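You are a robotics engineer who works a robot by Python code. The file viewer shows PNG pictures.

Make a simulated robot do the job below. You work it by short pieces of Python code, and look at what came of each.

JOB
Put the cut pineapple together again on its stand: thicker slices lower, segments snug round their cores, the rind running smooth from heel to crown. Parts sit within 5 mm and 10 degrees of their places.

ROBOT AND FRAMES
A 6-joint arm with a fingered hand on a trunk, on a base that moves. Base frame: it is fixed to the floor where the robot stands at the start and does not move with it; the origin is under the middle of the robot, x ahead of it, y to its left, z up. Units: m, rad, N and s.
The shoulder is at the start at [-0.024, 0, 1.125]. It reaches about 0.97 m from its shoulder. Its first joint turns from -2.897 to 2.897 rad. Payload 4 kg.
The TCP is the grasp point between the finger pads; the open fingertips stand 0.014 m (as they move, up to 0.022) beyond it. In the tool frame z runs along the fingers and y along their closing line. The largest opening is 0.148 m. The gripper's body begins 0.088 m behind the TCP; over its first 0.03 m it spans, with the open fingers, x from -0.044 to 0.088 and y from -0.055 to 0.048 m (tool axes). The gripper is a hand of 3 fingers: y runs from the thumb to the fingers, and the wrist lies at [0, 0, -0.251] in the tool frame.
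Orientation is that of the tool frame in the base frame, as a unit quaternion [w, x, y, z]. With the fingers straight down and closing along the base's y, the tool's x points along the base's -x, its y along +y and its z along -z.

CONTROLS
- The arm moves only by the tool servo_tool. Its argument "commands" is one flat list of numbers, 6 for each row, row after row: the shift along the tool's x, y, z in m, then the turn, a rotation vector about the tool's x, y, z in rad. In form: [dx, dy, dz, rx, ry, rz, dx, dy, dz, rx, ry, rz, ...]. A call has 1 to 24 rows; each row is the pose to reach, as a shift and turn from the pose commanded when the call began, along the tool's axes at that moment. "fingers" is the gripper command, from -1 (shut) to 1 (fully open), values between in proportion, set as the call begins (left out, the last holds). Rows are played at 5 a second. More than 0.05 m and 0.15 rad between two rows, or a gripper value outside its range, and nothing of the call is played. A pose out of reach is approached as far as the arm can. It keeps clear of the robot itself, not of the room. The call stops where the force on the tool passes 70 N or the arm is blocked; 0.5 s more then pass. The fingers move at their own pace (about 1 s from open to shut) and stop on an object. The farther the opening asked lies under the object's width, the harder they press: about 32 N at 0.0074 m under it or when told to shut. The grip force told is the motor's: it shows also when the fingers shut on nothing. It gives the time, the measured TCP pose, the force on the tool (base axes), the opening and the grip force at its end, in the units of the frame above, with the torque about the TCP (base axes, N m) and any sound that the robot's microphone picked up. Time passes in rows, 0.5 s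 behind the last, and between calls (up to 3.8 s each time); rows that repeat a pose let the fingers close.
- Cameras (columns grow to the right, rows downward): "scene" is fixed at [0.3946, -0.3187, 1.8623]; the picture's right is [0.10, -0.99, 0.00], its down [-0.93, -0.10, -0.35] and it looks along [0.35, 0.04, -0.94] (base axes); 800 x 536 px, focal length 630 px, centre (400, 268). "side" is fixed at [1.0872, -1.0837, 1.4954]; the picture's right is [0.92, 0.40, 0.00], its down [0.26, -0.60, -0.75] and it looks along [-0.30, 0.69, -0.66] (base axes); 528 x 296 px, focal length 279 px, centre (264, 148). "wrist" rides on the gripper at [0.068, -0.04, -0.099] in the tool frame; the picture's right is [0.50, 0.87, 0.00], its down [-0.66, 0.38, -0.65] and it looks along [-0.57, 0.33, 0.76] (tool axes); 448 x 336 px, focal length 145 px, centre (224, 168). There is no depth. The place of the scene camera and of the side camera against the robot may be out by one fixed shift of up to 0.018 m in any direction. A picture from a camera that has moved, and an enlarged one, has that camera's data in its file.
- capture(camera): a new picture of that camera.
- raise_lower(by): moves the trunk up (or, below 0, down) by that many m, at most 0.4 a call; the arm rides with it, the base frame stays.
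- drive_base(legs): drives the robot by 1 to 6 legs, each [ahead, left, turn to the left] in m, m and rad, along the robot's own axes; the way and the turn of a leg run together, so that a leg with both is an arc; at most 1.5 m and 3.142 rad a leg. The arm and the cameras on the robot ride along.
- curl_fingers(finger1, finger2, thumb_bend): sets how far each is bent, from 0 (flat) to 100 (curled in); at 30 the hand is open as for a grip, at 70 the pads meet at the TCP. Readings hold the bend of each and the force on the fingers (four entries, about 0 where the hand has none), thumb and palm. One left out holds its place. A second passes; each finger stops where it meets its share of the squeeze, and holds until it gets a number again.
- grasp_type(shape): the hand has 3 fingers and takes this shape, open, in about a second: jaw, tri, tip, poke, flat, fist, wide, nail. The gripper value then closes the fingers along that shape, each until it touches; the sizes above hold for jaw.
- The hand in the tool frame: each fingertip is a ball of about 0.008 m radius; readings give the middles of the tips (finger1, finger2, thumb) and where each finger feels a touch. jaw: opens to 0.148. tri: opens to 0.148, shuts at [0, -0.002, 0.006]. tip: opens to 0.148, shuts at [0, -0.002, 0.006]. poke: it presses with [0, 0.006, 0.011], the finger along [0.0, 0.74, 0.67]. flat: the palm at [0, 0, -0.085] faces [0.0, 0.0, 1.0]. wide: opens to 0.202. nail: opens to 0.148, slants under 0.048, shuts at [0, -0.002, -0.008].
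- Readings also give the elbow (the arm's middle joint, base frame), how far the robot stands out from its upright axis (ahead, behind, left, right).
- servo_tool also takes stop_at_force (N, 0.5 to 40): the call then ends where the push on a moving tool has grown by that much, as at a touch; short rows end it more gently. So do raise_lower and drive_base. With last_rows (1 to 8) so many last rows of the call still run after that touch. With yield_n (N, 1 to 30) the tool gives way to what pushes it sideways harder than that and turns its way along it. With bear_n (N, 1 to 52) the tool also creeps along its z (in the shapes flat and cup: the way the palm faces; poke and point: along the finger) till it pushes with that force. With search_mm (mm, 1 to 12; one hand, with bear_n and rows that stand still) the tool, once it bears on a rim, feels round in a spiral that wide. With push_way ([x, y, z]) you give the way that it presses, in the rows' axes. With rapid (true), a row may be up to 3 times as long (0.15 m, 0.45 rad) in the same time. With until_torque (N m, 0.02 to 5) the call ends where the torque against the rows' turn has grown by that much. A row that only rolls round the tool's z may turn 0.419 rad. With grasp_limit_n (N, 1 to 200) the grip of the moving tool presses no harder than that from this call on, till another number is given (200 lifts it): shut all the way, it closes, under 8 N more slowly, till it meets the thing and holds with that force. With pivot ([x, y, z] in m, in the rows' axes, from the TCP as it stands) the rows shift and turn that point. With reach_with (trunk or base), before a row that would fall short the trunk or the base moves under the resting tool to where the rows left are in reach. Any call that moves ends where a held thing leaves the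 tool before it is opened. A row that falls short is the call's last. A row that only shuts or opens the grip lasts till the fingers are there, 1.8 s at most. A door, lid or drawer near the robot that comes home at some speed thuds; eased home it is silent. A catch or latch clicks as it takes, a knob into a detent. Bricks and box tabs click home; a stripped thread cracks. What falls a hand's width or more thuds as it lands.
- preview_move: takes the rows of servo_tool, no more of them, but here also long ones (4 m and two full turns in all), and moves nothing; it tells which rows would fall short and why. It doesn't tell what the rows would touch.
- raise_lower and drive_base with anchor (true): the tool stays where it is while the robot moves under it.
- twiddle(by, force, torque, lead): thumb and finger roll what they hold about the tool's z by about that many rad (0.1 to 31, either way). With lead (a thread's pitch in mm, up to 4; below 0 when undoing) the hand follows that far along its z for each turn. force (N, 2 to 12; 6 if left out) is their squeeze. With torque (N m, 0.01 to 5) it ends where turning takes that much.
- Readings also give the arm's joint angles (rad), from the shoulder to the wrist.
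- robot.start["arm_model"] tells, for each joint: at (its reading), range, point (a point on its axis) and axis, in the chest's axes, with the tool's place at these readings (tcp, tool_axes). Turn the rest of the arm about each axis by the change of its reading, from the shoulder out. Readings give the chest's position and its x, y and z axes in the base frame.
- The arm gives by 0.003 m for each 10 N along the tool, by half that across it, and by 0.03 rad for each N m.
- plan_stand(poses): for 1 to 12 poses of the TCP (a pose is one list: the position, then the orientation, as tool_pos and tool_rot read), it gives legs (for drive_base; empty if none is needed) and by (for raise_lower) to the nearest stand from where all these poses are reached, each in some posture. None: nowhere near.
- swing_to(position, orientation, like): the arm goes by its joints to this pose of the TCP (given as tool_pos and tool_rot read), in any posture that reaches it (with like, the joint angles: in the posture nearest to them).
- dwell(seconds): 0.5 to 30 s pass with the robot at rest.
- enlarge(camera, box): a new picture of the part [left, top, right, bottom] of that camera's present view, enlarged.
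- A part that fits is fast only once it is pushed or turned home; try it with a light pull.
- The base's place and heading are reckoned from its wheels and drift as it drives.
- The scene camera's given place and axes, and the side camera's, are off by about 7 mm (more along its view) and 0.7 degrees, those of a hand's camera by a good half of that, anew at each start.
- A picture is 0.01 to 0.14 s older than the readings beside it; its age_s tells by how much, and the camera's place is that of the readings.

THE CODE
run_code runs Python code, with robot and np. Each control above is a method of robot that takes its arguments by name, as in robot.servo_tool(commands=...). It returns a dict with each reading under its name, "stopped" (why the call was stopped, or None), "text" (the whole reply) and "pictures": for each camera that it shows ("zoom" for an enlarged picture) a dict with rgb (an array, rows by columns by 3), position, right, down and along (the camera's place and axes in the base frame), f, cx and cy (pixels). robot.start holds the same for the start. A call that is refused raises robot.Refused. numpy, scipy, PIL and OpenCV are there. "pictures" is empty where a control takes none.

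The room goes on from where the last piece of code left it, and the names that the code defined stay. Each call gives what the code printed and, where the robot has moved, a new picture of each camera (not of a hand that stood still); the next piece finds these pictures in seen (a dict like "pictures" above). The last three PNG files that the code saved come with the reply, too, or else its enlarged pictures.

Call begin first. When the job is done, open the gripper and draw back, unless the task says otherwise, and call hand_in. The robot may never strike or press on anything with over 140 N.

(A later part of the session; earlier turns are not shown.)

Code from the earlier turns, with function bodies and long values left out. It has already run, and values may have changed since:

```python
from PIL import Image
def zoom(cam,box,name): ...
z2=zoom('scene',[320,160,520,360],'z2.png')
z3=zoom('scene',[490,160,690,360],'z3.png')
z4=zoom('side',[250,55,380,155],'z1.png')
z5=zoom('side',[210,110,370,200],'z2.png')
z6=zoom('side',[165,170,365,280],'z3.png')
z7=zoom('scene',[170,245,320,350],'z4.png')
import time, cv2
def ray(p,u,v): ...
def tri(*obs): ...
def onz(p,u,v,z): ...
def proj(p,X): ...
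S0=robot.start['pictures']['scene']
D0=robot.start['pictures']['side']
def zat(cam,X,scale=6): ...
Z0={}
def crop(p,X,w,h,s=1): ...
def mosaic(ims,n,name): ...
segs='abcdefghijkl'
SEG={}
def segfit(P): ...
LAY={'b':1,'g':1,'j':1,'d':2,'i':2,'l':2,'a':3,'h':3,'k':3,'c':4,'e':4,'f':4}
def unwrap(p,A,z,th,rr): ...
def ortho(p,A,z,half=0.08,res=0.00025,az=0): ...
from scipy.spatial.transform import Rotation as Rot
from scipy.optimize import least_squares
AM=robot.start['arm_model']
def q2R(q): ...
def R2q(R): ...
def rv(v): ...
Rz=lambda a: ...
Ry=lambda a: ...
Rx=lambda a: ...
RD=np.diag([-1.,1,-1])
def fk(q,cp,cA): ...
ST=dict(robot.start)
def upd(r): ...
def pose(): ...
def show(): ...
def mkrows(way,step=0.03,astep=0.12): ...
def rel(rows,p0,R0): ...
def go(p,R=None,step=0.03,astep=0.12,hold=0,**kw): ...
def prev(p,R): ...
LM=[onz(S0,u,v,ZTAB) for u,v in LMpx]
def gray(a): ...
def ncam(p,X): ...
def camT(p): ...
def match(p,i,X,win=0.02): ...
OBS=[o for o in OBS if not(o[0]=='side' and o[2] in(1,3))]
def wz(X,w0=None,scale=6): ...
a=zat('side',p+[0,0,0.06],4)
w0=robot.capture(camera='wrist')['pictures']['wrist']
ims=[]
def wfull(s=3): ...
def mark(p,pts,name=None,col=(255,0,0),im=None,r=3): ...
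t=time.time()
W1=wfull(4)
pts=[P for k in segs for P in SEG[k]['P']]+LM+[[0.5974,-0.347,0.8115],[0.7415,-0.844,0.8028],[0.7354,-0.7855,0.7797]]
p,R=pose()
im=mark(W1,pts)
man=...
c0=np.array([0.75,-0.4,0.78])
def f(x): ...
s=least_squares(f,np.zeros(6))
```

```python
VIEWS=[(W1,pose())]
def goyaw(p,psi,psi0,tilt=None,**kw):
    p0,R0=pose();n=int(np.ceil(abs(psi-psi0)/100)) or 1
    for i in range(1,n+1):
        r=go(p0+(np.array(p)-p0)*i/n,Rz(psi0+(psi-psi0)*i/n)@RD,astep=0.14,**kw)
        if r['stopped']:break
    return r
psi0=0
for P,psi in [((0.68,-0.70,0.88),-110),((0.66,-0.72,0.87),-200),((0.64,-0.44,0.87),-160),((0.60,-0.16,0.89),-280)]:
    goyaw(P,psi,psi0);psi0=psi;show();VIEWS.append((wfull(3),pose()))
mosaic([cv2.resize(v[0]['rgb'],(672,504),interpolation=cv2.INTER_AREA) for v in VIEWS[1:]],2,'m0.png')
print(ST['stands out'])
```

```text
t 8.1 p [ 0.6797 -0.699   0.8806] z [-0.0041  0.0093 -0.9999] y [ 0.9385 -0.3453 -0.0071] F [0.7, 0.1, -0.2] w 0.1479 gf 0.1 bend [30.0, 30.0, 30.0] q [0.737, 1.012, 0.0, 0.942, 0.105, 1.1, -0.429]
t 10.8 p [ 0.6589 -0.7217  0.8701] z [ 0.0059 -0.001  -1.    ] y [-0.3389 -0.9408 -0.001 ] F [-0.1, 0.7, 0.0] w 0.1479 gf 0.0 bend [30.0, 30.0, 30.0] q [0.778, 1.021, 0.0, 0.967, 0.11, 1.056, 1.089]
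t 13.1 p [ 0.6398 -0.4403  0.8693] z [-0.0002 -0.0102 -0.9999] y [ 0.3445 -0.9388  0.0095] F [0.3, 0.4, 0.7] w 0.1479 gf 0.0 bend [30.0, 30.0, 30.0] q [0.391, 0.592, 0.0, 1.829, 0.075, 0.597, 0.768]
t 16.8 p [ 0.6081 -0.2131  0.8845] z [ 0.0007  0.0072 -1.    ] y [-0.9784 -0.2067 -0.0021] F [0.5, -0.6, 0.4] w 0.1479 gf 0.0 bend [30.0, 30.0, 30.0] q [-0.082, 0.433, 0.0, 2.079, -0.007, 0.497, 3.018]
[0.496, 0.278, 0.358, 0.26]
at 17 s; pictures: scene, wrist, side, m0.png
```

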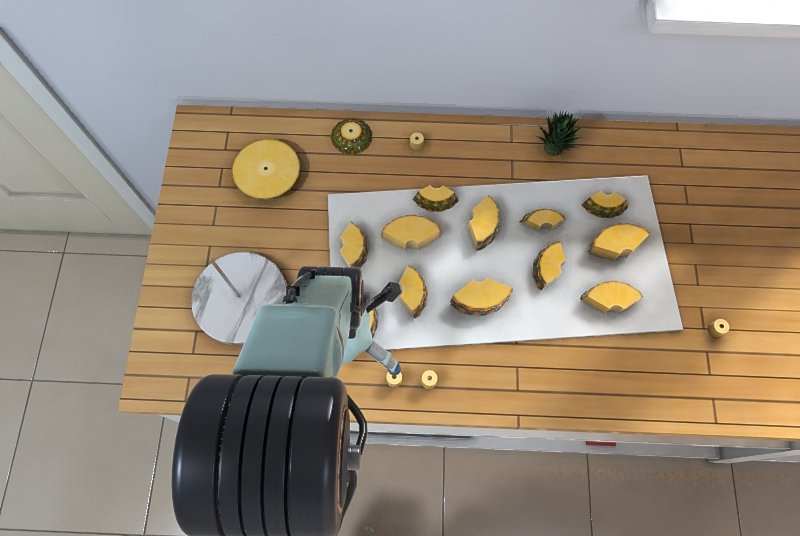

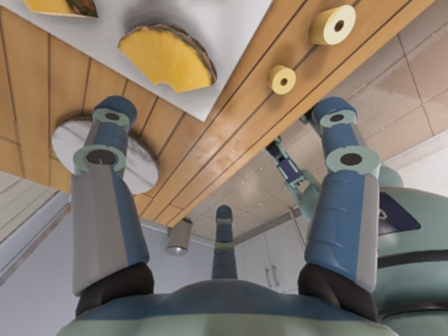

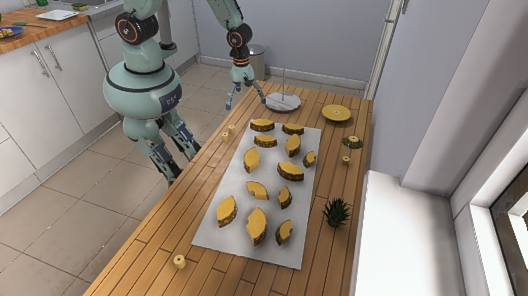

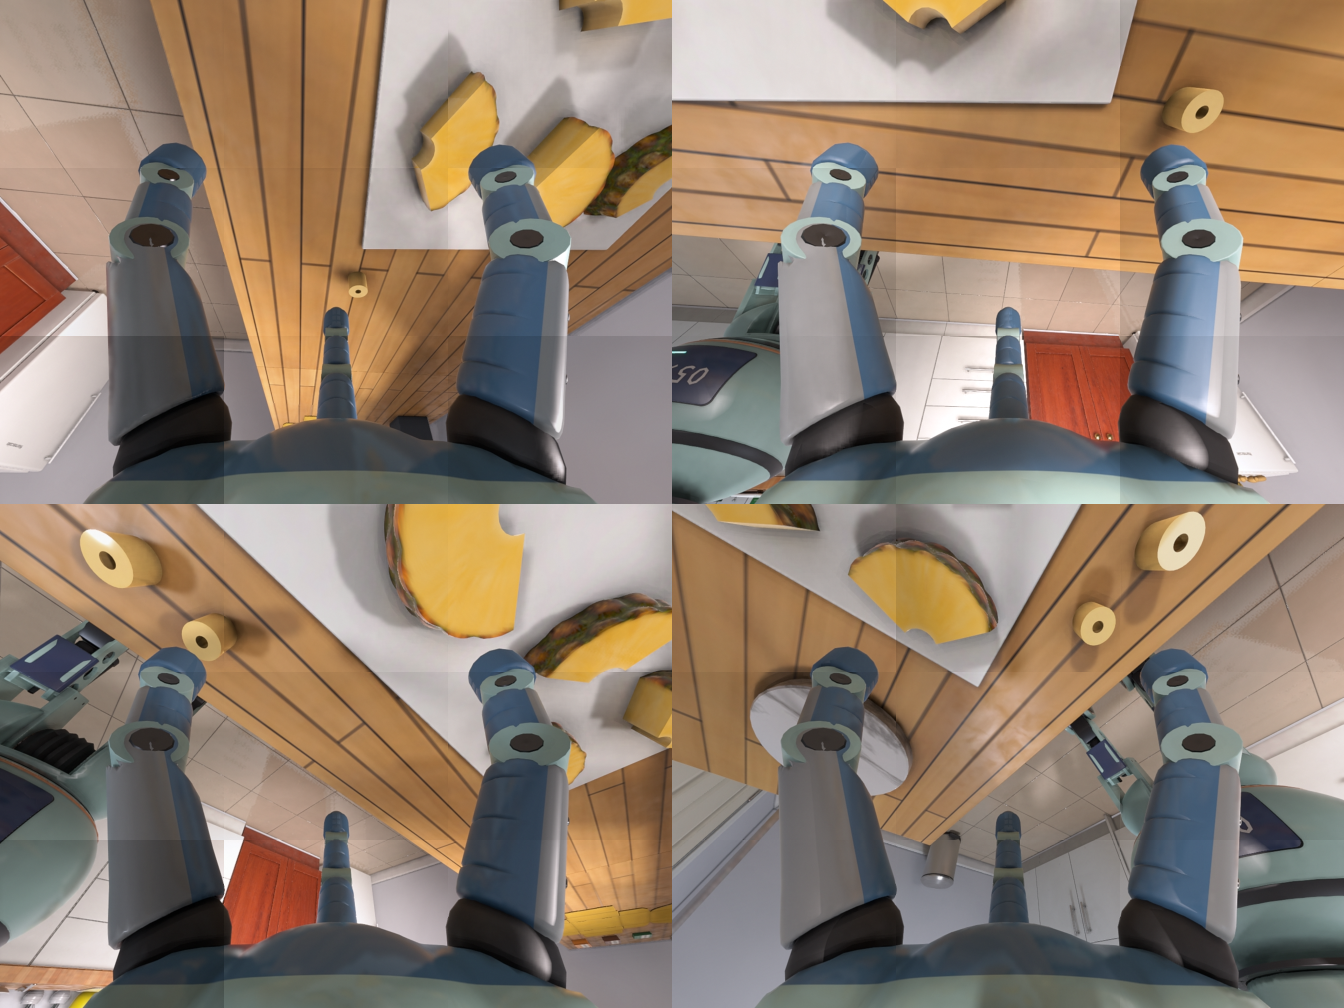

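```python
from scipy.ndimage import map_coordinates,gaussian_filter1d
def withcam(p,d,piv=None):
    # d: shift and rotation in camera axes
    o,R=camT(p);R2=R@rv(d[3:]);q=dict(p);q['position']=o+R@d[:3];q['right'],q['down'],q['along']=R2.T;return q
def worldcam(p,t,w,c=c0):
    o,R=camT(p);Q=rv(w);q=dict(p);q['position']=c+Q@(o-c)+t;q['right'],q['down'],q['along']=(Q@R).T;return q
RTOP={1:0.0625,2:0.0575,3:0.0525,4:0.041}
HALF=58.3;RN=0.014;RC=0.013;RH=0.0042
def seg_pts(L,half=None,rn=None):
    half=HALF if half is None else half;rn=RN if rn is None else rn
    P=[];T=[]
    for sg in(-1,1):
        d=np.array([np.cos(np.radians(half)),sg*np.sin(np.radians(half)),0])
        for r_ in np.linspace(0.017,RTOP[L]-0.006,12):P.append(d*r_);T.append(d)
    for a in np.radians(np.linspace(-48,48,12)):P.append([rn*np.cos(a),rn*np.sin(a),0]);T.append([-np.sin(a),np.cos(a),0])
    return np.array(P),np.array(T)
def circ_pts(*rs,n=24):
    a=np.linspace(0,2*np.pi,n,endpoint=False)
    return np.vstack([np.c_[r*np.cos(a),r*np.sin(a),0*a] for r in rs]),np.vstack([np.c_[-np.sin(a),np.cos(a),0*a] for r in rs])
def yellow(c):return (c[...,0]>90)&(c[...,0]>1.12*c[...,2])&(c[...,1]>0.72*c[...,0])&(c[...,1]<1.02*c[...,0])
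def findedges(p,P,T,win=0.002,minG=3.0,needyellow=True):
    dep=(P-p['position'])@p['along'];ok=dep>0.02
    uv=proj(p,P);t=proj(p,P+T*1e-4)-uv;t/=np.linalg.norm(t,axis=1)[:,None]+1e-12;n=np.c_[-t[:,1],t[:,0]]
    Hh,Ww=p['rgb'].shape[:2]
    w=max(3,win*p['f']/max(np.median(dep),0.05));w=min(w,40)
    ok&=(uv[:,0]>w+3)&(uv[:,0]<Ww-w-3)&(uv[:,1]>w+3)&(uv[:,1]<Hh-w-3)
    idx=np.where(ok)[0]
    if len(idx)==0:return idx,np.zeros((0,2)),np.zeros((0,2))
    s=np.arange(-w-3,w+3.01,0.5);prof=0
    for dt in(-1.5,0,1.5):
        xy=uv[idx,None]+n[idx,None]*s[None,:,None]+t[idx,None]*dt-.5
        prof=prof+cv2.remap(p['rgb'],xy[...,0].astype(np.float32),xy[...,1].astype(np.float32),cv2.INTER_LINEAR).astype(float)/3
    g=np.linalg.norm(gaussian_filter1d(prof,2,axis=1,order=1),axis=2)*2
    gs=np.sqrt(g)*np.exp(-0.5*(s/w)**2)[None];gs[:,:6]=0;gs[:,-6:]=0
    loc=(g>=np.roll(g,1,1))&(g>=np.roll(g,-1,1));gs*=loc
    j=gs.argmax(1);ar=np.arange(len(idx));j=np.clip(j,6,len(s)-7)
    a,b,c=g[ar,j-1],g[ar,j],g[ar,j+1];off=s[j]+0.5*np.clip(0.5*(a-c)/(a-2*b+c-1e-9),-1,1)
    good=(b>minG)&(gs.max(1)>0)
    if needyellow:
        l,r_=prof[ar,j-5],prof[ar,j+5]
        blue=lambda c:c[:,2]>c[:,0]*1.15
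        good&=(yellow(l)|yellow(r_))&~blue(l)&~blue(r_)
    return idx[good],(uv[idx]+n[idx]*off[:,None])[good],n[idx][good]
T0=s.x.copy()
def tw(X):return c0+rv(T0[3:])@(np.array(X)-c0)+T0[:3]
OBJ={k:np.r_[tw(np.r_[SEG[k]['A'],SEG[k]['z']]),SEG[k]['az']] for k in segs}
for k,X in dict(cA=[1.0642,-0.2819,0.7993],cB=[0.5945,-0.2876,0.806],cC=[0.5974,-0.347,0.8115],cD=[0.7415,-0.844,0.8028],heel=[0.9662,-0.0008,0.8018],top=[1.0691,-0.1509,0.797]).items():OBJ[k]=np.r_[tw(X),0]
def model(k,x,g=None):
    g=(HALF,RN,RC,RH) if g is None else g
    if k in LAY:P,T=seg_pts(LAY[k],g[0],g[1])
    elif k[0]=='c':P,T=circ_pts(g[2],g[3])
    else:P,T=circ_pts(g[3])
    R=Rz(x[3]);return P@R.T+x[:3],T@R.T
names=list(OBJ)
def cams(x):
    out=[]
    for k in names:
        out.append((k,worldcam(Z0[k]['scene'],x[0:3],x[3:6]),1.0));out.append((k,worldcam(Z0[k]['side'],x[6:9],x[9:12]),1.0))
    for vi,(v,_) in enumerate(VIEWS):
        c=withcam(v,x[12:18]+x[22+4*len(names)+6*vi:][:6])
        for k in names:
            if np.linalg.norm(OBJ[k][:3]-v['position'])<0.42:out.append((k,c,1.0))
    return out
def bundle(x,wins):
  for win in wins:
    xo=lambda x,k:x[22+4*names.index(k):][:4]
    E=[findedges(c,*model(k,xo(x,k),x[18:22]),win=win) for k,c,w in cams(x)]
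    x00=X00
    sig=np.r_[[0.01]*3,[0.012]*3,[0.01]*3,[0.012]*3,[0.004]*3,[0.007]*3,[2,0.001,0.001,0.001],[0.02,0.02,0.02,5]*len(names),([0.0002]*3+[0.0007]*3)*len(VIEWS)]
    def f(x,parts=False):
        M={k:model(k,xo(x,k),x[18:22])[0] for k in names};res=[]
        for (k,c,w),(i,uv,n) in zip(cams(x),E):
            res.append(((proj(c,M[k][i])-uv)*n).sum(1)*w)
        if parts:return res
        r=np.concatenate(res);r=np.sign(r)*np.sqrt(np.log1p((r/0.8)**2))*0.5
        return np.r_[r,(x-x00)/sig]
    s=least_squares(f,x,x_scale=sig,max_nfev=8);x=s.x
    r=np.concatenate(f(x,True));print(win,len(r),np.median(abs(r)),np.mean(abs(r)<1.5))
  return x
X00=np.r_[T0,T0,np.zeros(6),HALF,RN,RC,RH,np.concatenate([OBJ[k] for k in names]),np.zeros(6*len(VIEWS))]
ims=[]
for v,_ in VIEWS[1:]:
    ims.append(mark(v,np.vstack([model(k,OBJ[k])[0] for k in names]),r=1))
mosaic(ims[2:],1,'m0.png')
```

```text
at 17 s; pictures: none, as the robot has not moved
```

```python
t=time.time()
XB=bundle(X00.copy(),[0.005,0.003,0.0015])
print(time.time()-t);print(XB[:22]);print(XB[22+4*len(names):].reshape(-1,6))
for i,k in enumerate(names):print(k,XB[22+4*i:][:4])
ims=[]
for vi,(v,_) in enumerate(VIEWS):
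    c=withcam(v,XB[12:18])
    ims.append(mark(c,np.vstack([model(k,XB[22+4*i:][:4],XB[18:22])[0] for i,k in enumerate(names)]),r=1))
mosaic([i[:600] for i in ims[1:]],1,'m2.png')
```

```text
0.005 2018 0.16093858388901497 0.9479682854311199
0.003 2031 0.1313531315802839 0.9768586903003447
0.0015 2041 0.12544321542152007 0.9892209701126898
21.063326597213745
[-0.0061 -0.0023 -0.0182 -0.0058 -0.0015  0.0034 -0.0077 -0.0021 -0.0144 -0.0054 -0.0005  0.0065 -0.0016 -0.      0.0013  0.0035  0.0063 -0.0045
 58.4858  0.0137  0.013   0.004 ]
[[-0.0002 -0.0002  0.0003  0.0006 -0.0007  0.0001]
 [-0.     -0.0004 -0.0002  0.0006  0.0003 -0.0012]
 [ 0.0003  0.      0.0001 -0.0002  0.0004  0.0005]
 [ 0.0001  0.0003 -0.0001 -0.0006  0.0007  0.0006]
 [-0.0001  0.0002 -0.     -0.0003 -0.0005 -0.0001]]
a [  0.8143  -0.1593   0.7932 -81.8113]
b [ 0.8195 -0.297   0.8012  7.598 ]
c [   0.9618   -0.3291    0.7893 -175.6651]
d [  0.8969  -0.3907   0.7973 -98.4556]
e [ 0.8864 -0.5395  0.7898  9.4509]
f [   0.9836   -0.6497    0.7903 -177.7056]
g [ 0.8446 -0.6819  0.802  18.8282]
h [ 0.8141 -0.5774  0.7936 75.3289]
i [ 0.7376 -0.6617  0.798   5.2195]
j [   0.7802   -0.4201    0.8015 -165.8819]
k [  0.7393  -0.2758   0.7932 -78.3972]
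l [  0.6801  -0.1872   0.7973 -67.6301]
cA [ 1.0562 -0.283   0.7834  0.0012]
cB [ 0.5866 -0.2908  0.7914 -0.4824]
cC [ 0.59   -0.3498  0.7955 -0.0337]
cD [ 0.7363 -0.8456  0.7884  0.0105]
heel [ 0.956  -0.0039  0.7868  0.0008]
top [ 1.0604 -0.1525  0.7811  0.0006]
at 17 s; pictures: none, as the robot has not moved
```

```python
HALF,RN,RC,RH=XB[18:22]
for i,k in enumerate(names):OBJ[k]=XB[22+4*i:][:4].copy()
OBJ0={k:v.copy() for k,v in OBJ.items()}
DW=XB[12:18].copy()
TW=dict(R=np.eye(3),t=np.zeros(3))   # odometry -> world
def cal(p):
    if 'cal' in p:return p
    o=np.array(p['position'])
    if np.linalg.norm(o-S0['position'])<1e-3:q=worldcam(p,XB[0:3],XB[3:6])
    elif np.linalg.norm(o-D0['position'])<1e-3:q=worldcam(p,XB[6:9],XB[9:12])
    else:
        q=withcam(p,DW);q['position']=TW['R']@q['position']+TW['t']
        for a in('right','down','along'):q[a]=TW['R']@q[a]
    q['cal']=1;return q
SC,DC=cal(S0),cal(D0)
def pose():return TW['R']@np.array(ST['tool_pos'])+TW['t'],TW['R']@q2R(ST['tool_rot'])
def zat(cam,X,scale=6):
    P=SC if cam=='scene' else DC
    W,H=(800,536) if cam=='scene' else (528,296)
    u,v=proj(P,X);w=W/scale/2;h=H/scale/2
    u=min(max(u,w),W-w);v=min(max(v,h),H-h)
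    return cal(robot.enlarge(camera=cam,box=[float(u-w),float(v-h),float(u+w),float(v+h)])['pictures']['zoom'])
for i in range(16):
    o=[(cal(dict(position=T[0],right=T[1][:,0],down=T[1][:,1],along=T[1][:,2],f=1,cx=0,cy=0)),*uv) for c,T,j,uv in OBS if j==i]
    if len(o)==2:print(i,tri(*o))
print('spike base',tri((cal(z7),370,260),(cal(z4),169,134)))
print('spike tip',tri((cal(z7),225,71),(cal(z4),174,29)))
print('board',tri((cal(z3),648,455),(cal(z6),70,198)),tri((cal(z3),553,42),(cal(z6),358,264)),tri((cal(z2),155,93),(cal(z5),367,63)),tri((cal(z2),167,516),(cal(z5),136,31)))
goyaw((0.58,-0.13,0.93),-130,-258);show()
zs=zat('side',[0.705,0,0.88]);zc=zat('side',[1.06,-0.54,0.80]);zb=zat('side',[0.15,-0.1,1.2],2.5)
mosaic([cv2.resize(a['rgb'],None,fx=1.8,fy=1.8,interpolation=cv2.INTER_CUBIC) for a in(zs,zc,zb)],2,'m0.png')
```

```text
0 (array([1.0245, 0.0941, 0.7607]), [0.0001, 0.0001])
2 (array([0.8608, 0.0812, 0.7608]), [0.0002, 0.0002])
4 (array([0.615 , 0.0659, 0.7613]), [0.0002, 0.0002])
5 (array([0.5346, 0.0599, 0.7614]), [0.0001, 0.0001])
7 (array([ 1.0192, -0.4755,  0.7622]), [0.0, 0.0])
11 (array([ 0.9215, -0.8135,  0.7633]), [0.0002, 0.0002])
12 (array([ 0.8378, -0.8185,  0.7626]), [0.0, 0.0])
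13 (array([ 0.7565, -0.8263,  0.7625]), [0.0, 0.0])
14 (array([ 0.6754, -0.8317,  0.7625]), [0.0, 0.0])
15 (array([ 0.5932, -0.8366,  0.7625]), [0.0001, 0.0001])
spike base (array([ 0.7015, -0.0018,  0.7827]), [0.001, 0.001])
spike tip (array([ 0.7015, -0.0006,  0.9593]), [0.0002, 0.0002])
board (array([ 0.7297, -0.787 ,  0.766 ]), [0.0004, 0.0004]) (array([ 1.032 , -0.7327,  0.7689]), [0.0005, 0.0005]) (array([ 0.9237, -0.1271,  0.7679]), [0.0004, 0.0004]) (array([ 0.6215, -0.18  ,  0.766 ]), [0.0002, 0.0002])
t 21.2 p [ 0.5826 -0.1289  0.9292] z [-0.0028 -0.0035 -1.    ] y [ 0.7667 -0.6421  0.0001] F [-0.1, -0.4, -0.1] w 0.1479 gf 0.0 bend [30.0, 30.0, 30.0] q [-0.298, 0.321, 0.0, 2.1, -0.077, 0.597, 1.054]
at 21 s; pictures: scene, wrist, side, m0.png
```

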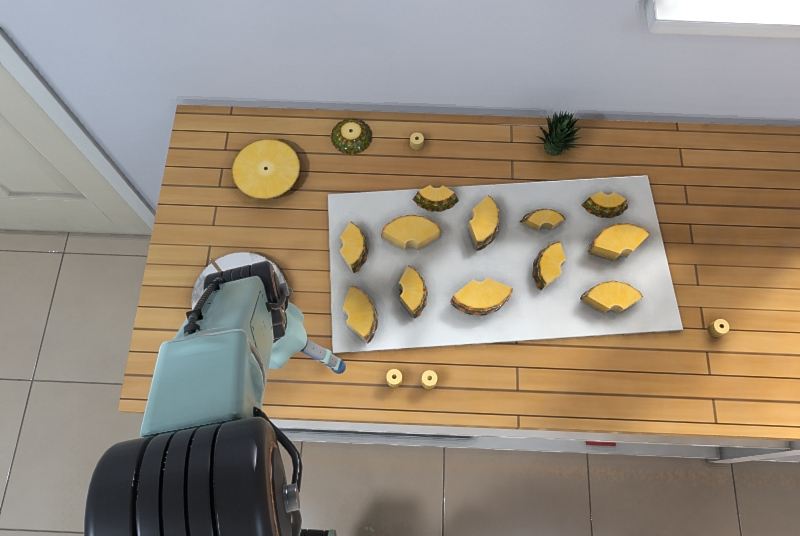

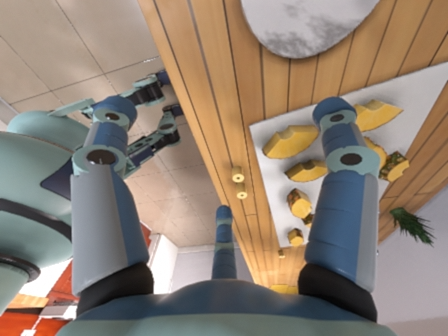

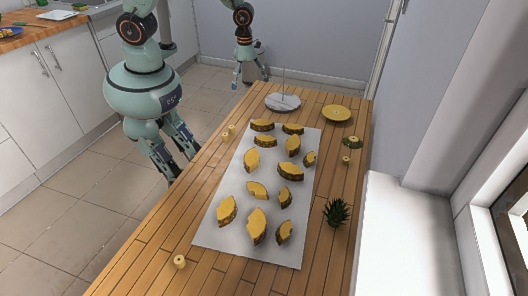

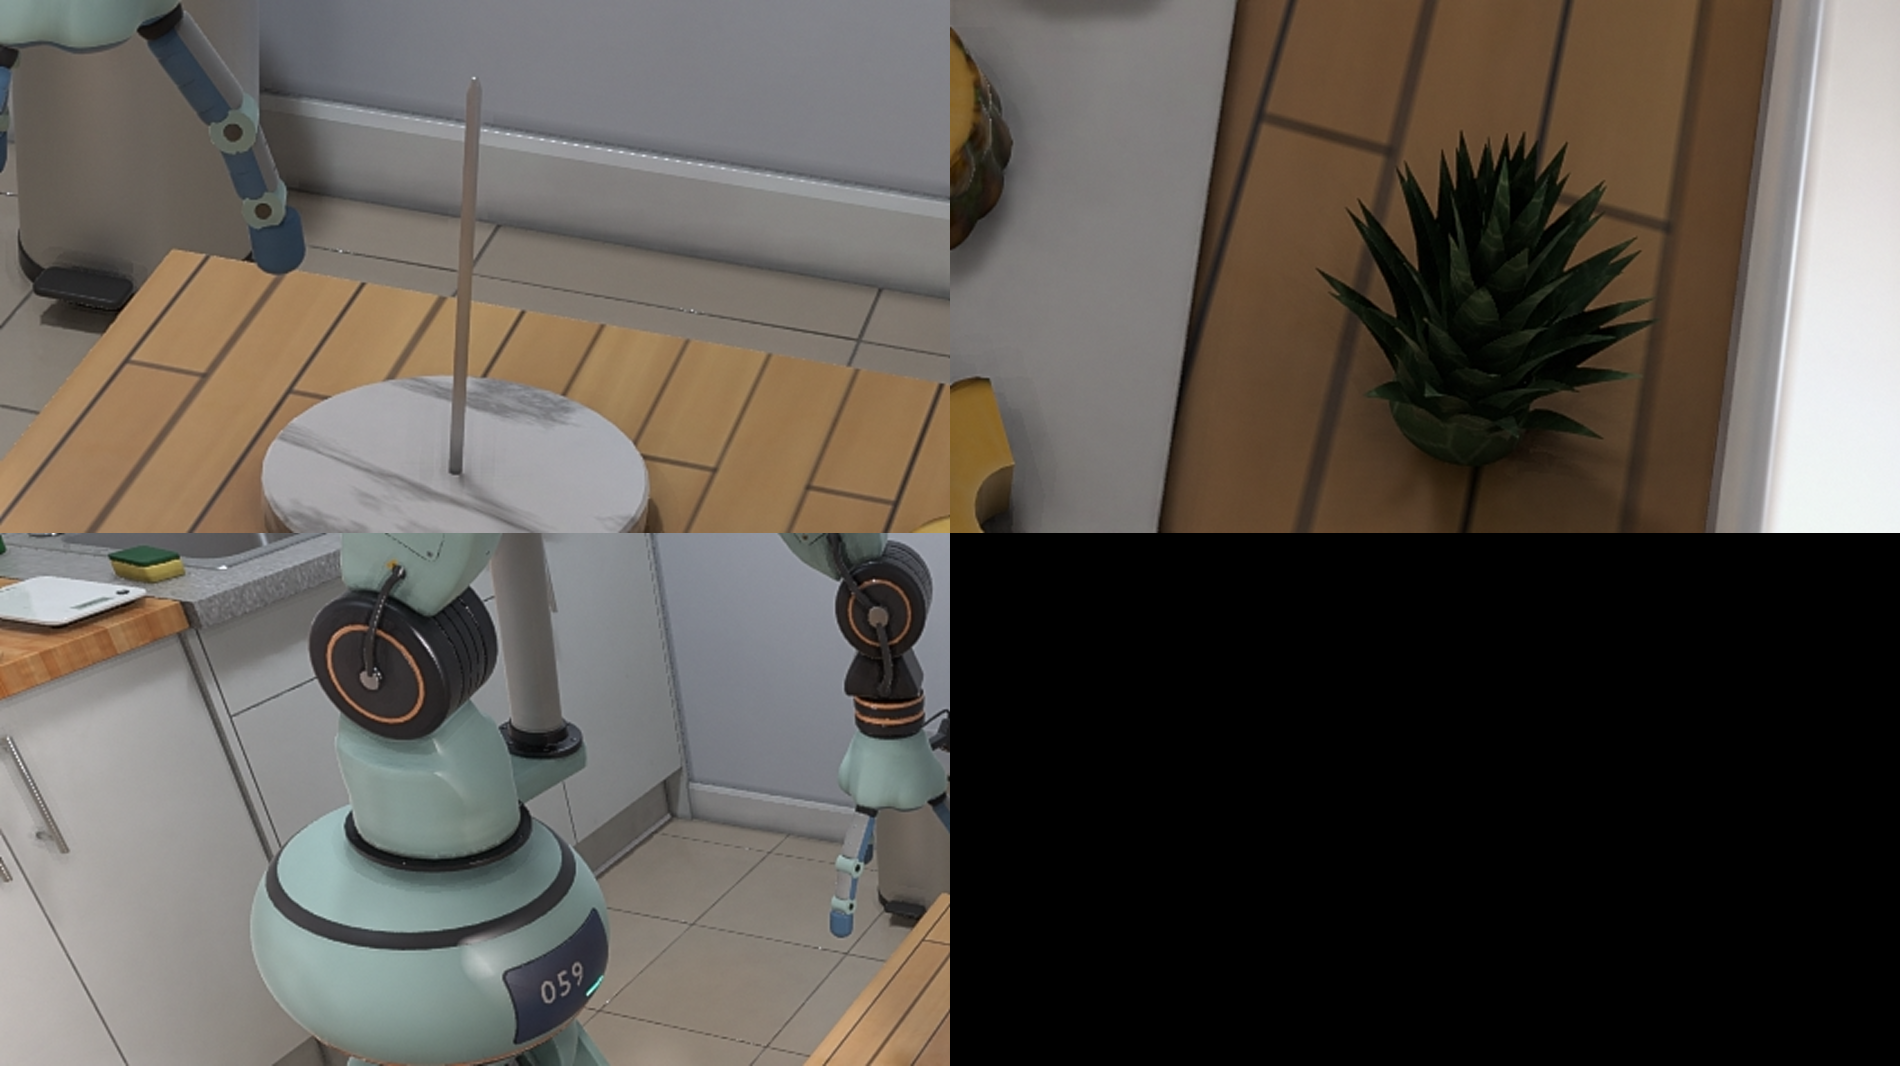

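```python
LO=np.array([r[0] for r in AM['range']]);HI=np.array([r[1] for r in AM['range']]);JI=[0,1,3,4,5,6]
def chest():return TW['R']@np.array(ST['chest position'])+TW['t'],np.array(ST['chest axes'])@TW['R'].T
def ik(p,R,q0=None,ch=None):
    q=np.array(ST['joint angles'] if q0 is None else q0,float);cp,cA=ch or chest()
    for it in range(40):
        def err(q):
            a,B,_=fk(q,cp,cA);return np.r_[p-a,0.3*Rot.from_matrix(R@B.T).as_rotvec()]
        e=err(q)
        if np.linalg.norm(e)<2e-4:break
        J=np.array([(e-err(q+1e-5*np.eye(7)[j]))/1e-5 for j in JI]).T
        d=np.linalg.solve(J.T@J+1e-5*np.eye(6),J.T@e);d*=min(1,0.3/np.abs(d).max());q[JI]+=d
        q[3]=max(q[3],0.16)
    return q,np.linalg.norm(e)
def chk(way,q0=None,ch=None,verbose=True):
    q=q0;worst=0;marg=9
    for p,R in mkrows(way,0.06,0.3):
        q,e=ik(p,R,q,ch);worst=max(worst,e);marg=min(marg,np.minimum(q-LO,HI-q)[JI].min())
    ok=worst<1e-3 and marg>0.03
    if verbose or not ok:print('chk',ok,'err %.4f marg %.2f'%(worst,marg),'q',q)
    return ok
def gop(p,R=None,**kw):
    R=pose()[1] if R is None else R
    assert chk([(p,R)],verbose=False),'path not ok'
    return go(p,R,**kw)
P=np.array([0.74,-0.58,1.02]);v=P+[0,0,0.04]-DC['position'];v/=np.linalg.norm(v)
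zt=np.array([0,0,-1.]);zt-=v*(zt@v);zt/=np.linalg.norm(zt)
Rt=np.c_[v,np.cross(zt,v),zt]
gop([0.60,-0.30,1.0],Rz(-60)@RD);gop(P,Rt);show()
ims=[];TIP={}
for b in (15,30,38,46,54,62,68):
    r=upd(robot.curl_fingers(finger1=b,finger2=b,thumb_bend=b));TIP[b]=r['fingertips'];print(b,r['bend'],r['fingertips'],r['width'])
    p,R=pose();z=zat('side',p-R[:,2]*0.07,3.5)
    im=mark(z,[p+R@np.array([0,y,zz]) for y in(-0.05,0,0.05) for zz in(0,-0.05,-0.088,-0.136,-0.18)],r=1.5);mark(z,[p+R@np.array(r['fingertips'][2])],col=(0,255,0),im=im,r=0.008*z['f']/0.78)
    ims.append(cv2.resize(im[:,100:428],None,fx=1.5,fy=1.5,interpolation=cv2.INTER_CUBIC))
mosaic(ims,4,'m0.png')
```

```text
t 26.7 p [ 0.7415 -0.5791  1.0204] z [ 0.327  -0.4739 -0.8176] y [ 0.8208  0.5711 -0.0028] F [-0.4, -0.3, 0.3] w 0.1479 gf 0.0 bend [30.0, 30.0, 30.0] q [0.426, 0.457, 0.0, 1.689, -0.665, 0.422, -0.468]
15 [15.0, 15.0, 7.0] [[0.0852, 0.0498, -0.0031], [-0.0848, 0.0501, -0.0029], [0.0, -0.0985, -0.0044]] 0.1566
30 [29.0, 29.0, 27.0] [[0.0717, 0.0416, 0.0058], [-0.072, 0.0405, 0.0062], [0.0001, -0.0817, 0.0055]] 0.1271
38 [38.0, 38.0, 37.0] [[0.0582, 0.0341, 0.0063], [-0.0581, 0.0335, 0.0063], [0.0008, -0.0671, 0.0061]] 0.1013
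46 [46.0, 46.0, 46.0] [[0.0453, 0.0269, 0.0063], [-0.0464, 0.0253, 0.0058], [-0.0003, -0.0521, 0.006]] 0.0758
54 [54.0, 54.0, 54.0] [[0.0336, 0.0195, 0.0057], [-0.0327, 0.0194, 0.0065], [-0.0004, -0.0376, 0.007]] 0.0511
62 [62.0, 62.0, 62.0] [[0.0203, 0.0112, 0.0059], [-0.0207, 0.0121, 0.0063], [0.0001, -0.0233, 0.0061]] 0.0242
68 [68.0, 68.0, 68.0] [[0.0112, 0.0061, 0.0062], [-0.0098, 0.006, 0.0055], [-0.0003, -0.0125, 0.0059]] 0.0057
at 33 s; pictures: scene, wrist, side, m0.png
```

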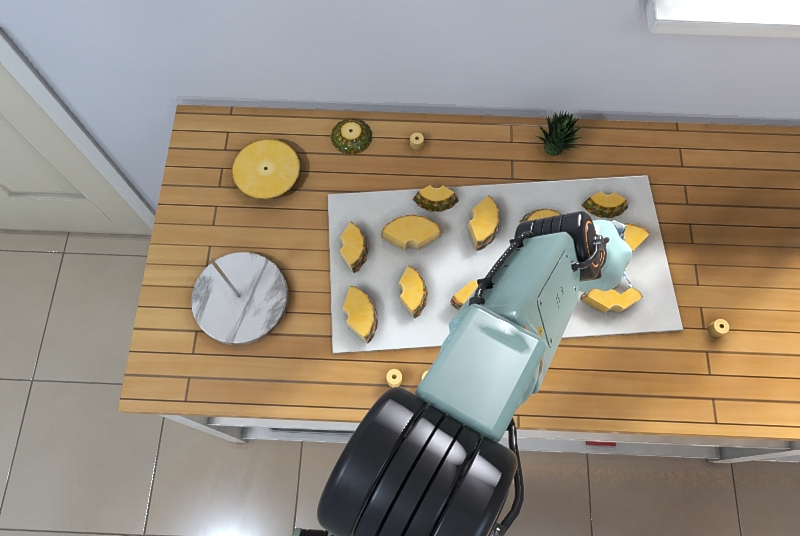

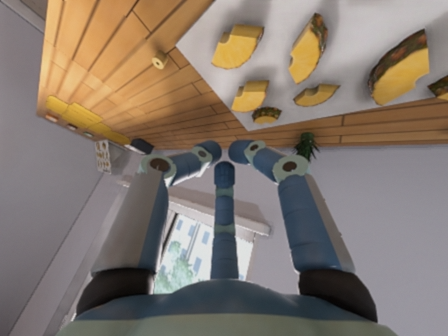

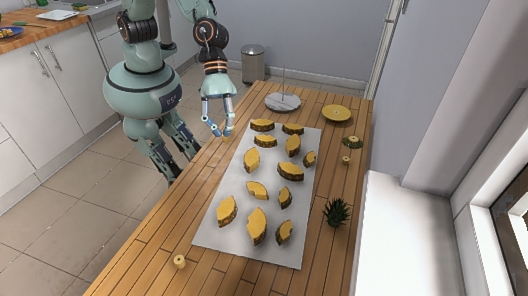

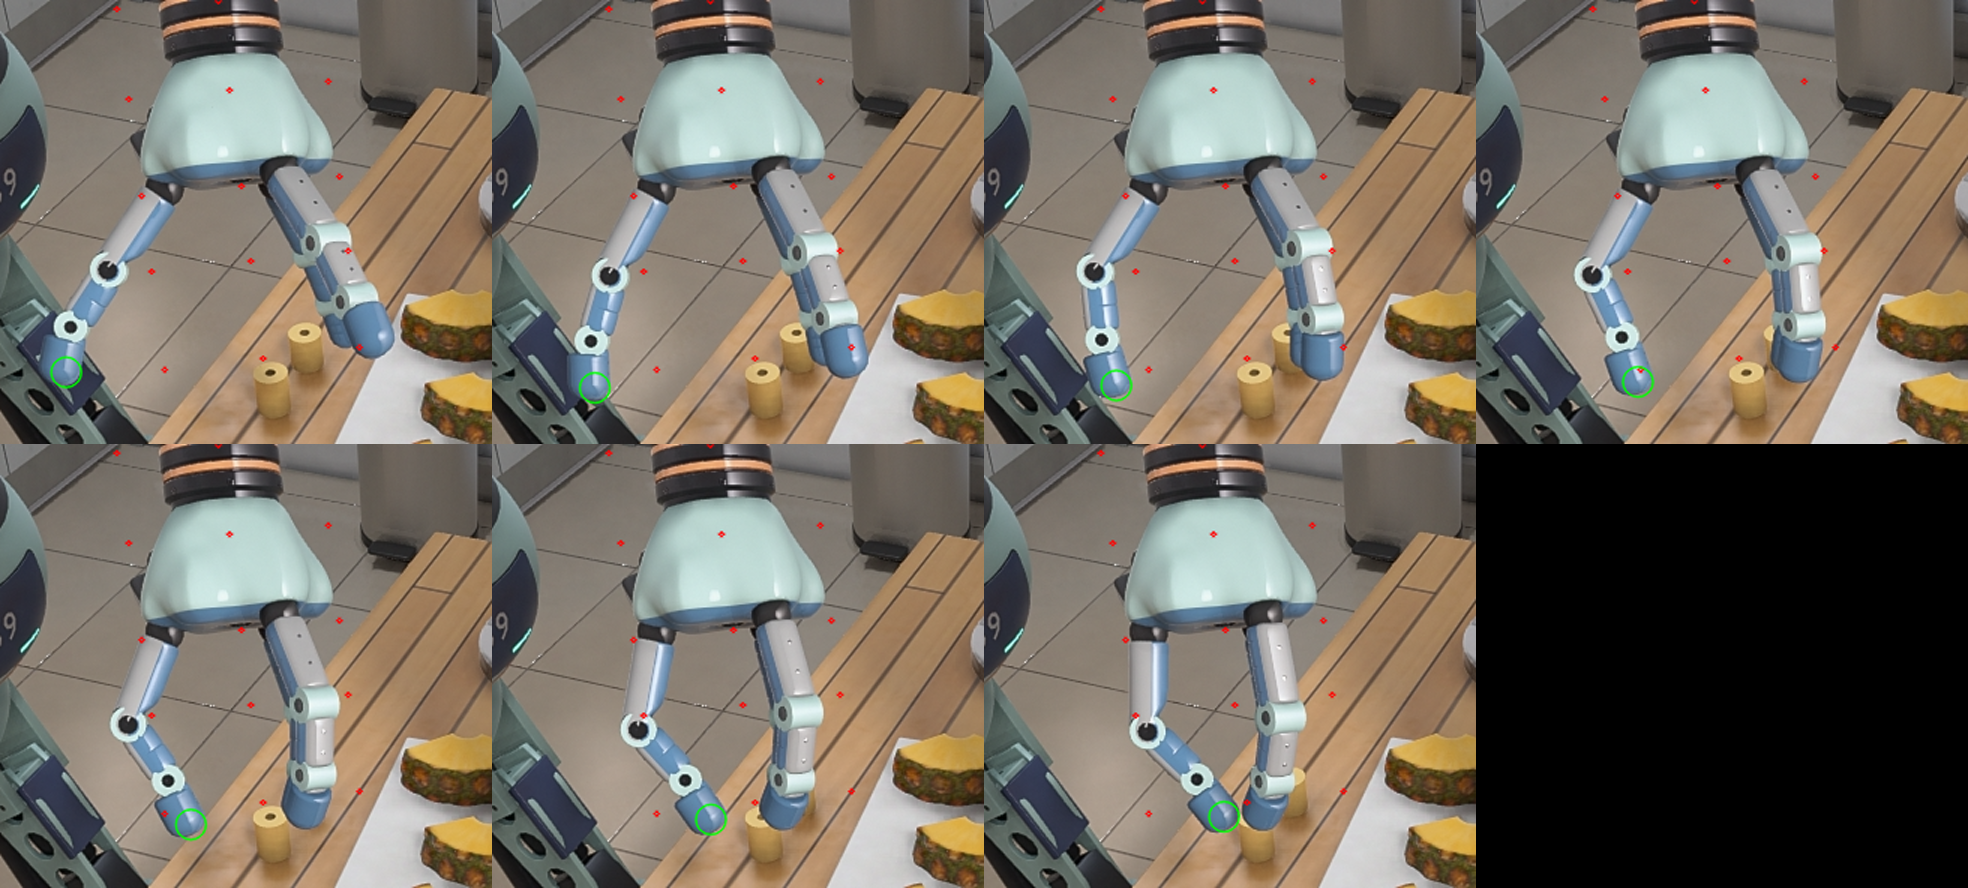

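```python
upd(robot.grasp_type(shape='jaw'))
gop([0.55,-0.62,1.05],Rz(-60)@RD);gop([0.14,-0.72,1.10],Rz(-110)@RD,step=0.045);show()
print(ST['stands out'],ST['chest position'],ST['robot x, y, heading'])
for by in (0.04,-0.09,-0.05,-0.05):
    r=upd(robot.raise_lower(by=by));print(by,ST['stands out'],ST['chest position'],ST['chest axes'][0],ST['trunk travel left (down, up)'],ST['tool_pos'],fk(ST['joint angles'],*chest())[2][1])
a=zat('side',[0.2,-0.25,0.55],1.6);Image.fromarray(a['rgb']).resize((1056,592)).save('z1.png')
```

```text
t 38.9 p [ 0.141  -0.7174  1.1   ] z [ 0.0016  0.0011 -1.    ] y [ 0.939  -0.3438  0.0011] F [0.7, -1.2, 0.2] w 0.1481 gf 0.0 bend [30.0, 30.0, 30.0] q [1.71, 0.309, 0.0, 1.745, 0.147, 1.112, -1.428]
[0.26, 0.278, 0.358, 0.559] [0.1487, -0.2476, 1.1295] [0.1983, -0.2472, -0.001]
0.04 [0.26, 0.26, 0.358, 0.56] [0.1636, -0.2485, 1.1683] [0.9974, -0.0019, -0.0719] [-0.315, 0.002] [0.1386, -0.7184, 1.1387] [ 0.1935 -0.2486  1.1661]
-0.09 [0.26, 0.302, 0.358, 0.56] [0.1386, -0.2481, 1.0779] [0.9856, -0.0018, -0.169] [-0.225, 0.092] [0.1409, -0.718, 1.0512] [ 0.1682 -0.2482  1.0728]
-0.05 [0.26, 0.313, 0.358, 0.56] [0.1353, -0.2493, 1.0315] [0.9822, -0.0018, -0.1876] [-0.175, 0.142] [0.1395, -0.7183, 1.0006] [ 0.1648 -0.2494  1.0259]
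-0.05 [0.26, 0.317, 0.358, 0.561] [0.1368, -0.2489, 0.9842] [0.9788, -0.0018, -0.2046] [-0.125, 0.192] [0.1395, -0.7177, 0.9507] [ 0.1662 -0.249   0.9781]
at 44 s; pictures: scene, wrist, side, z1.png
```

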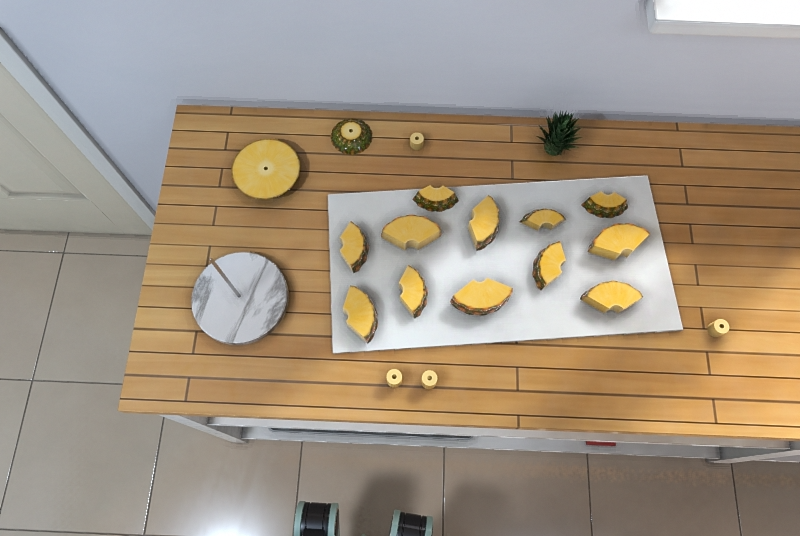

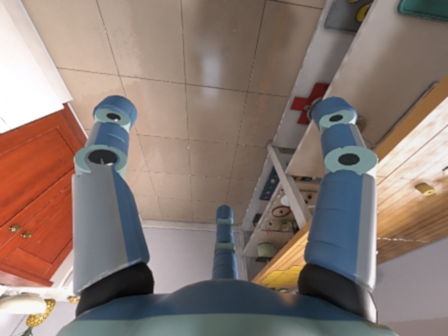

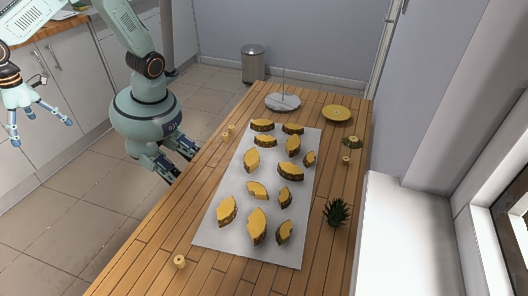

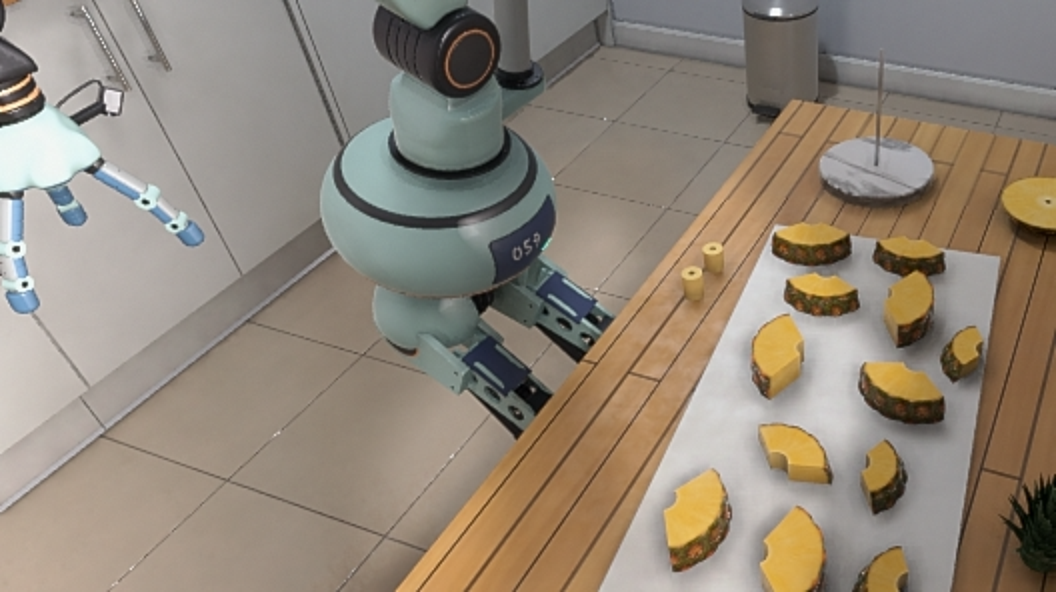

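```python
print('bin',onz(DC,253,80,0),'wall',onz(DC,330,84,0),'door',onz(SC,75,232,0),onz(SC,150,236,0))
for nm,(u,v) in dict(FL=(119,410),FR=(799,438),BL=(177,105),BR=(799,126),Bm=(500,115)).items():print(nm,onz(SC,u,v,0.7615))
upd(robot.raise_lower(by=0.15));show()
r=upd(robot.drive_base(legs=[[-0.03,0.76,0]]));print(r['robot x, y, heading'],r['tool_pos'])
```

```text
bin [-0.1805  1.4648  0.    ] wall [0.6265 1.7195 0.    ] door [1.086  0.7899 0.    ] [1.0987 0.5497 0.    ]
FL [0.4858 0.1651 0.7615]
FR [ 0.5637 -0.974   0.7615]
BL [1.0937 0.209  0.7615]
BR [ 1.1843 -1.0441  0.7615]
Bm [ 1.143  -0.4438  0.7615]
t 46.5 p [ 0.1376 -0.7183  1.0999] z [-0.0016 -0.0011 -1.    ] y [ 0.94   -0.3412 -0.0011] F [-0.4, -1.1, 0.2] w 0.1481 gf 0.1 bend [30.0, 30.0, 30.0] q [1.709, 0.311, 0.0, 1.74, 0.145, 1.114, -1.428]
[0.1768, 0.512, -0.003] [0.116, 0.0378, 1.1012]
at 54 s; pictures: scene, wrist, side
```

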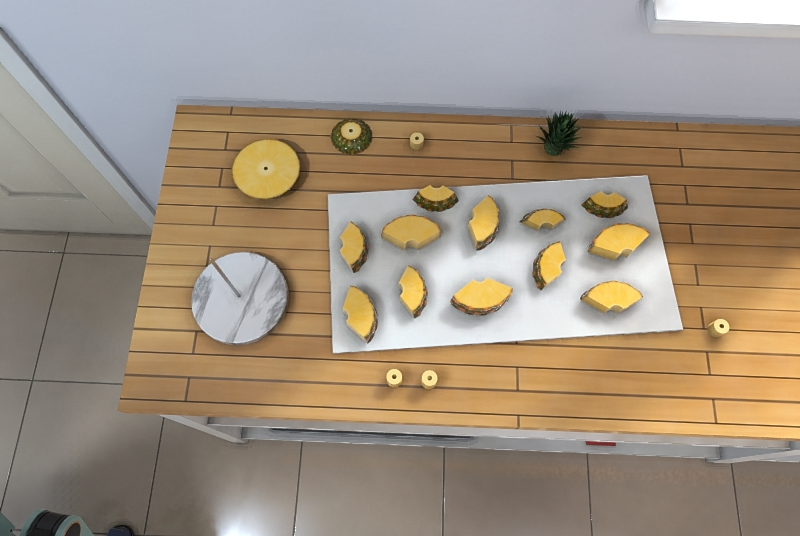

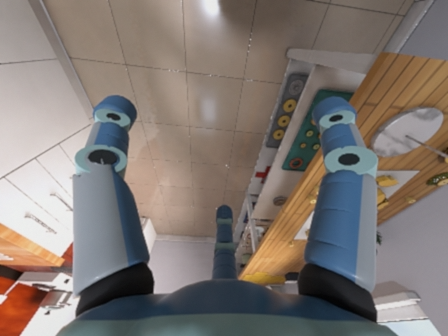

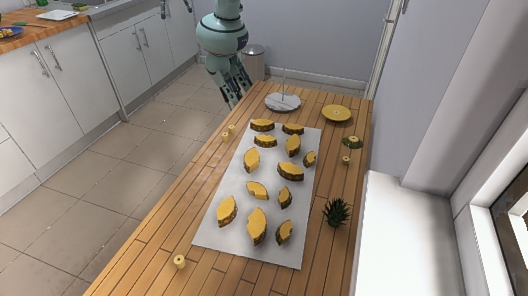

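```python
r=upd(robot.drive_base(legs=[[0.58,0.0,0]]));print(r['robot x, y, heading'],r['tool_pos'])
def wfullc(s=3):return cal(wfull(s))
gop([0.86,-0.06,1.06],Rz(-130)@RD);gop([0.86,-0.10,0.92],Rz(-130)@RD);show()
W=wfullc(3)
mark(W,np.vstack([model(k,OBJ[k])[0] for k in names]),'m0.png',r=1);
```

```text
[0.7549, 0.5068, 0.003] [0.6909, 0.0404, 1.0988]
t 60.6 p [ 0.859  -0.0986  0.9208] z [-0.0053  0.0019 -1.    ] y [ 0.7655 -0.6434 -0.0053] F [-0.3, 0.3, -0.8] w 0.1481 gf 0.0 bend [30.0, 30.0, 30.0] q [1.37, 0.859, 0.0, 1.274, 0.15, 0.988, -0.75]
at 61 s; pictures: scene, wrist, side, m0.png
```

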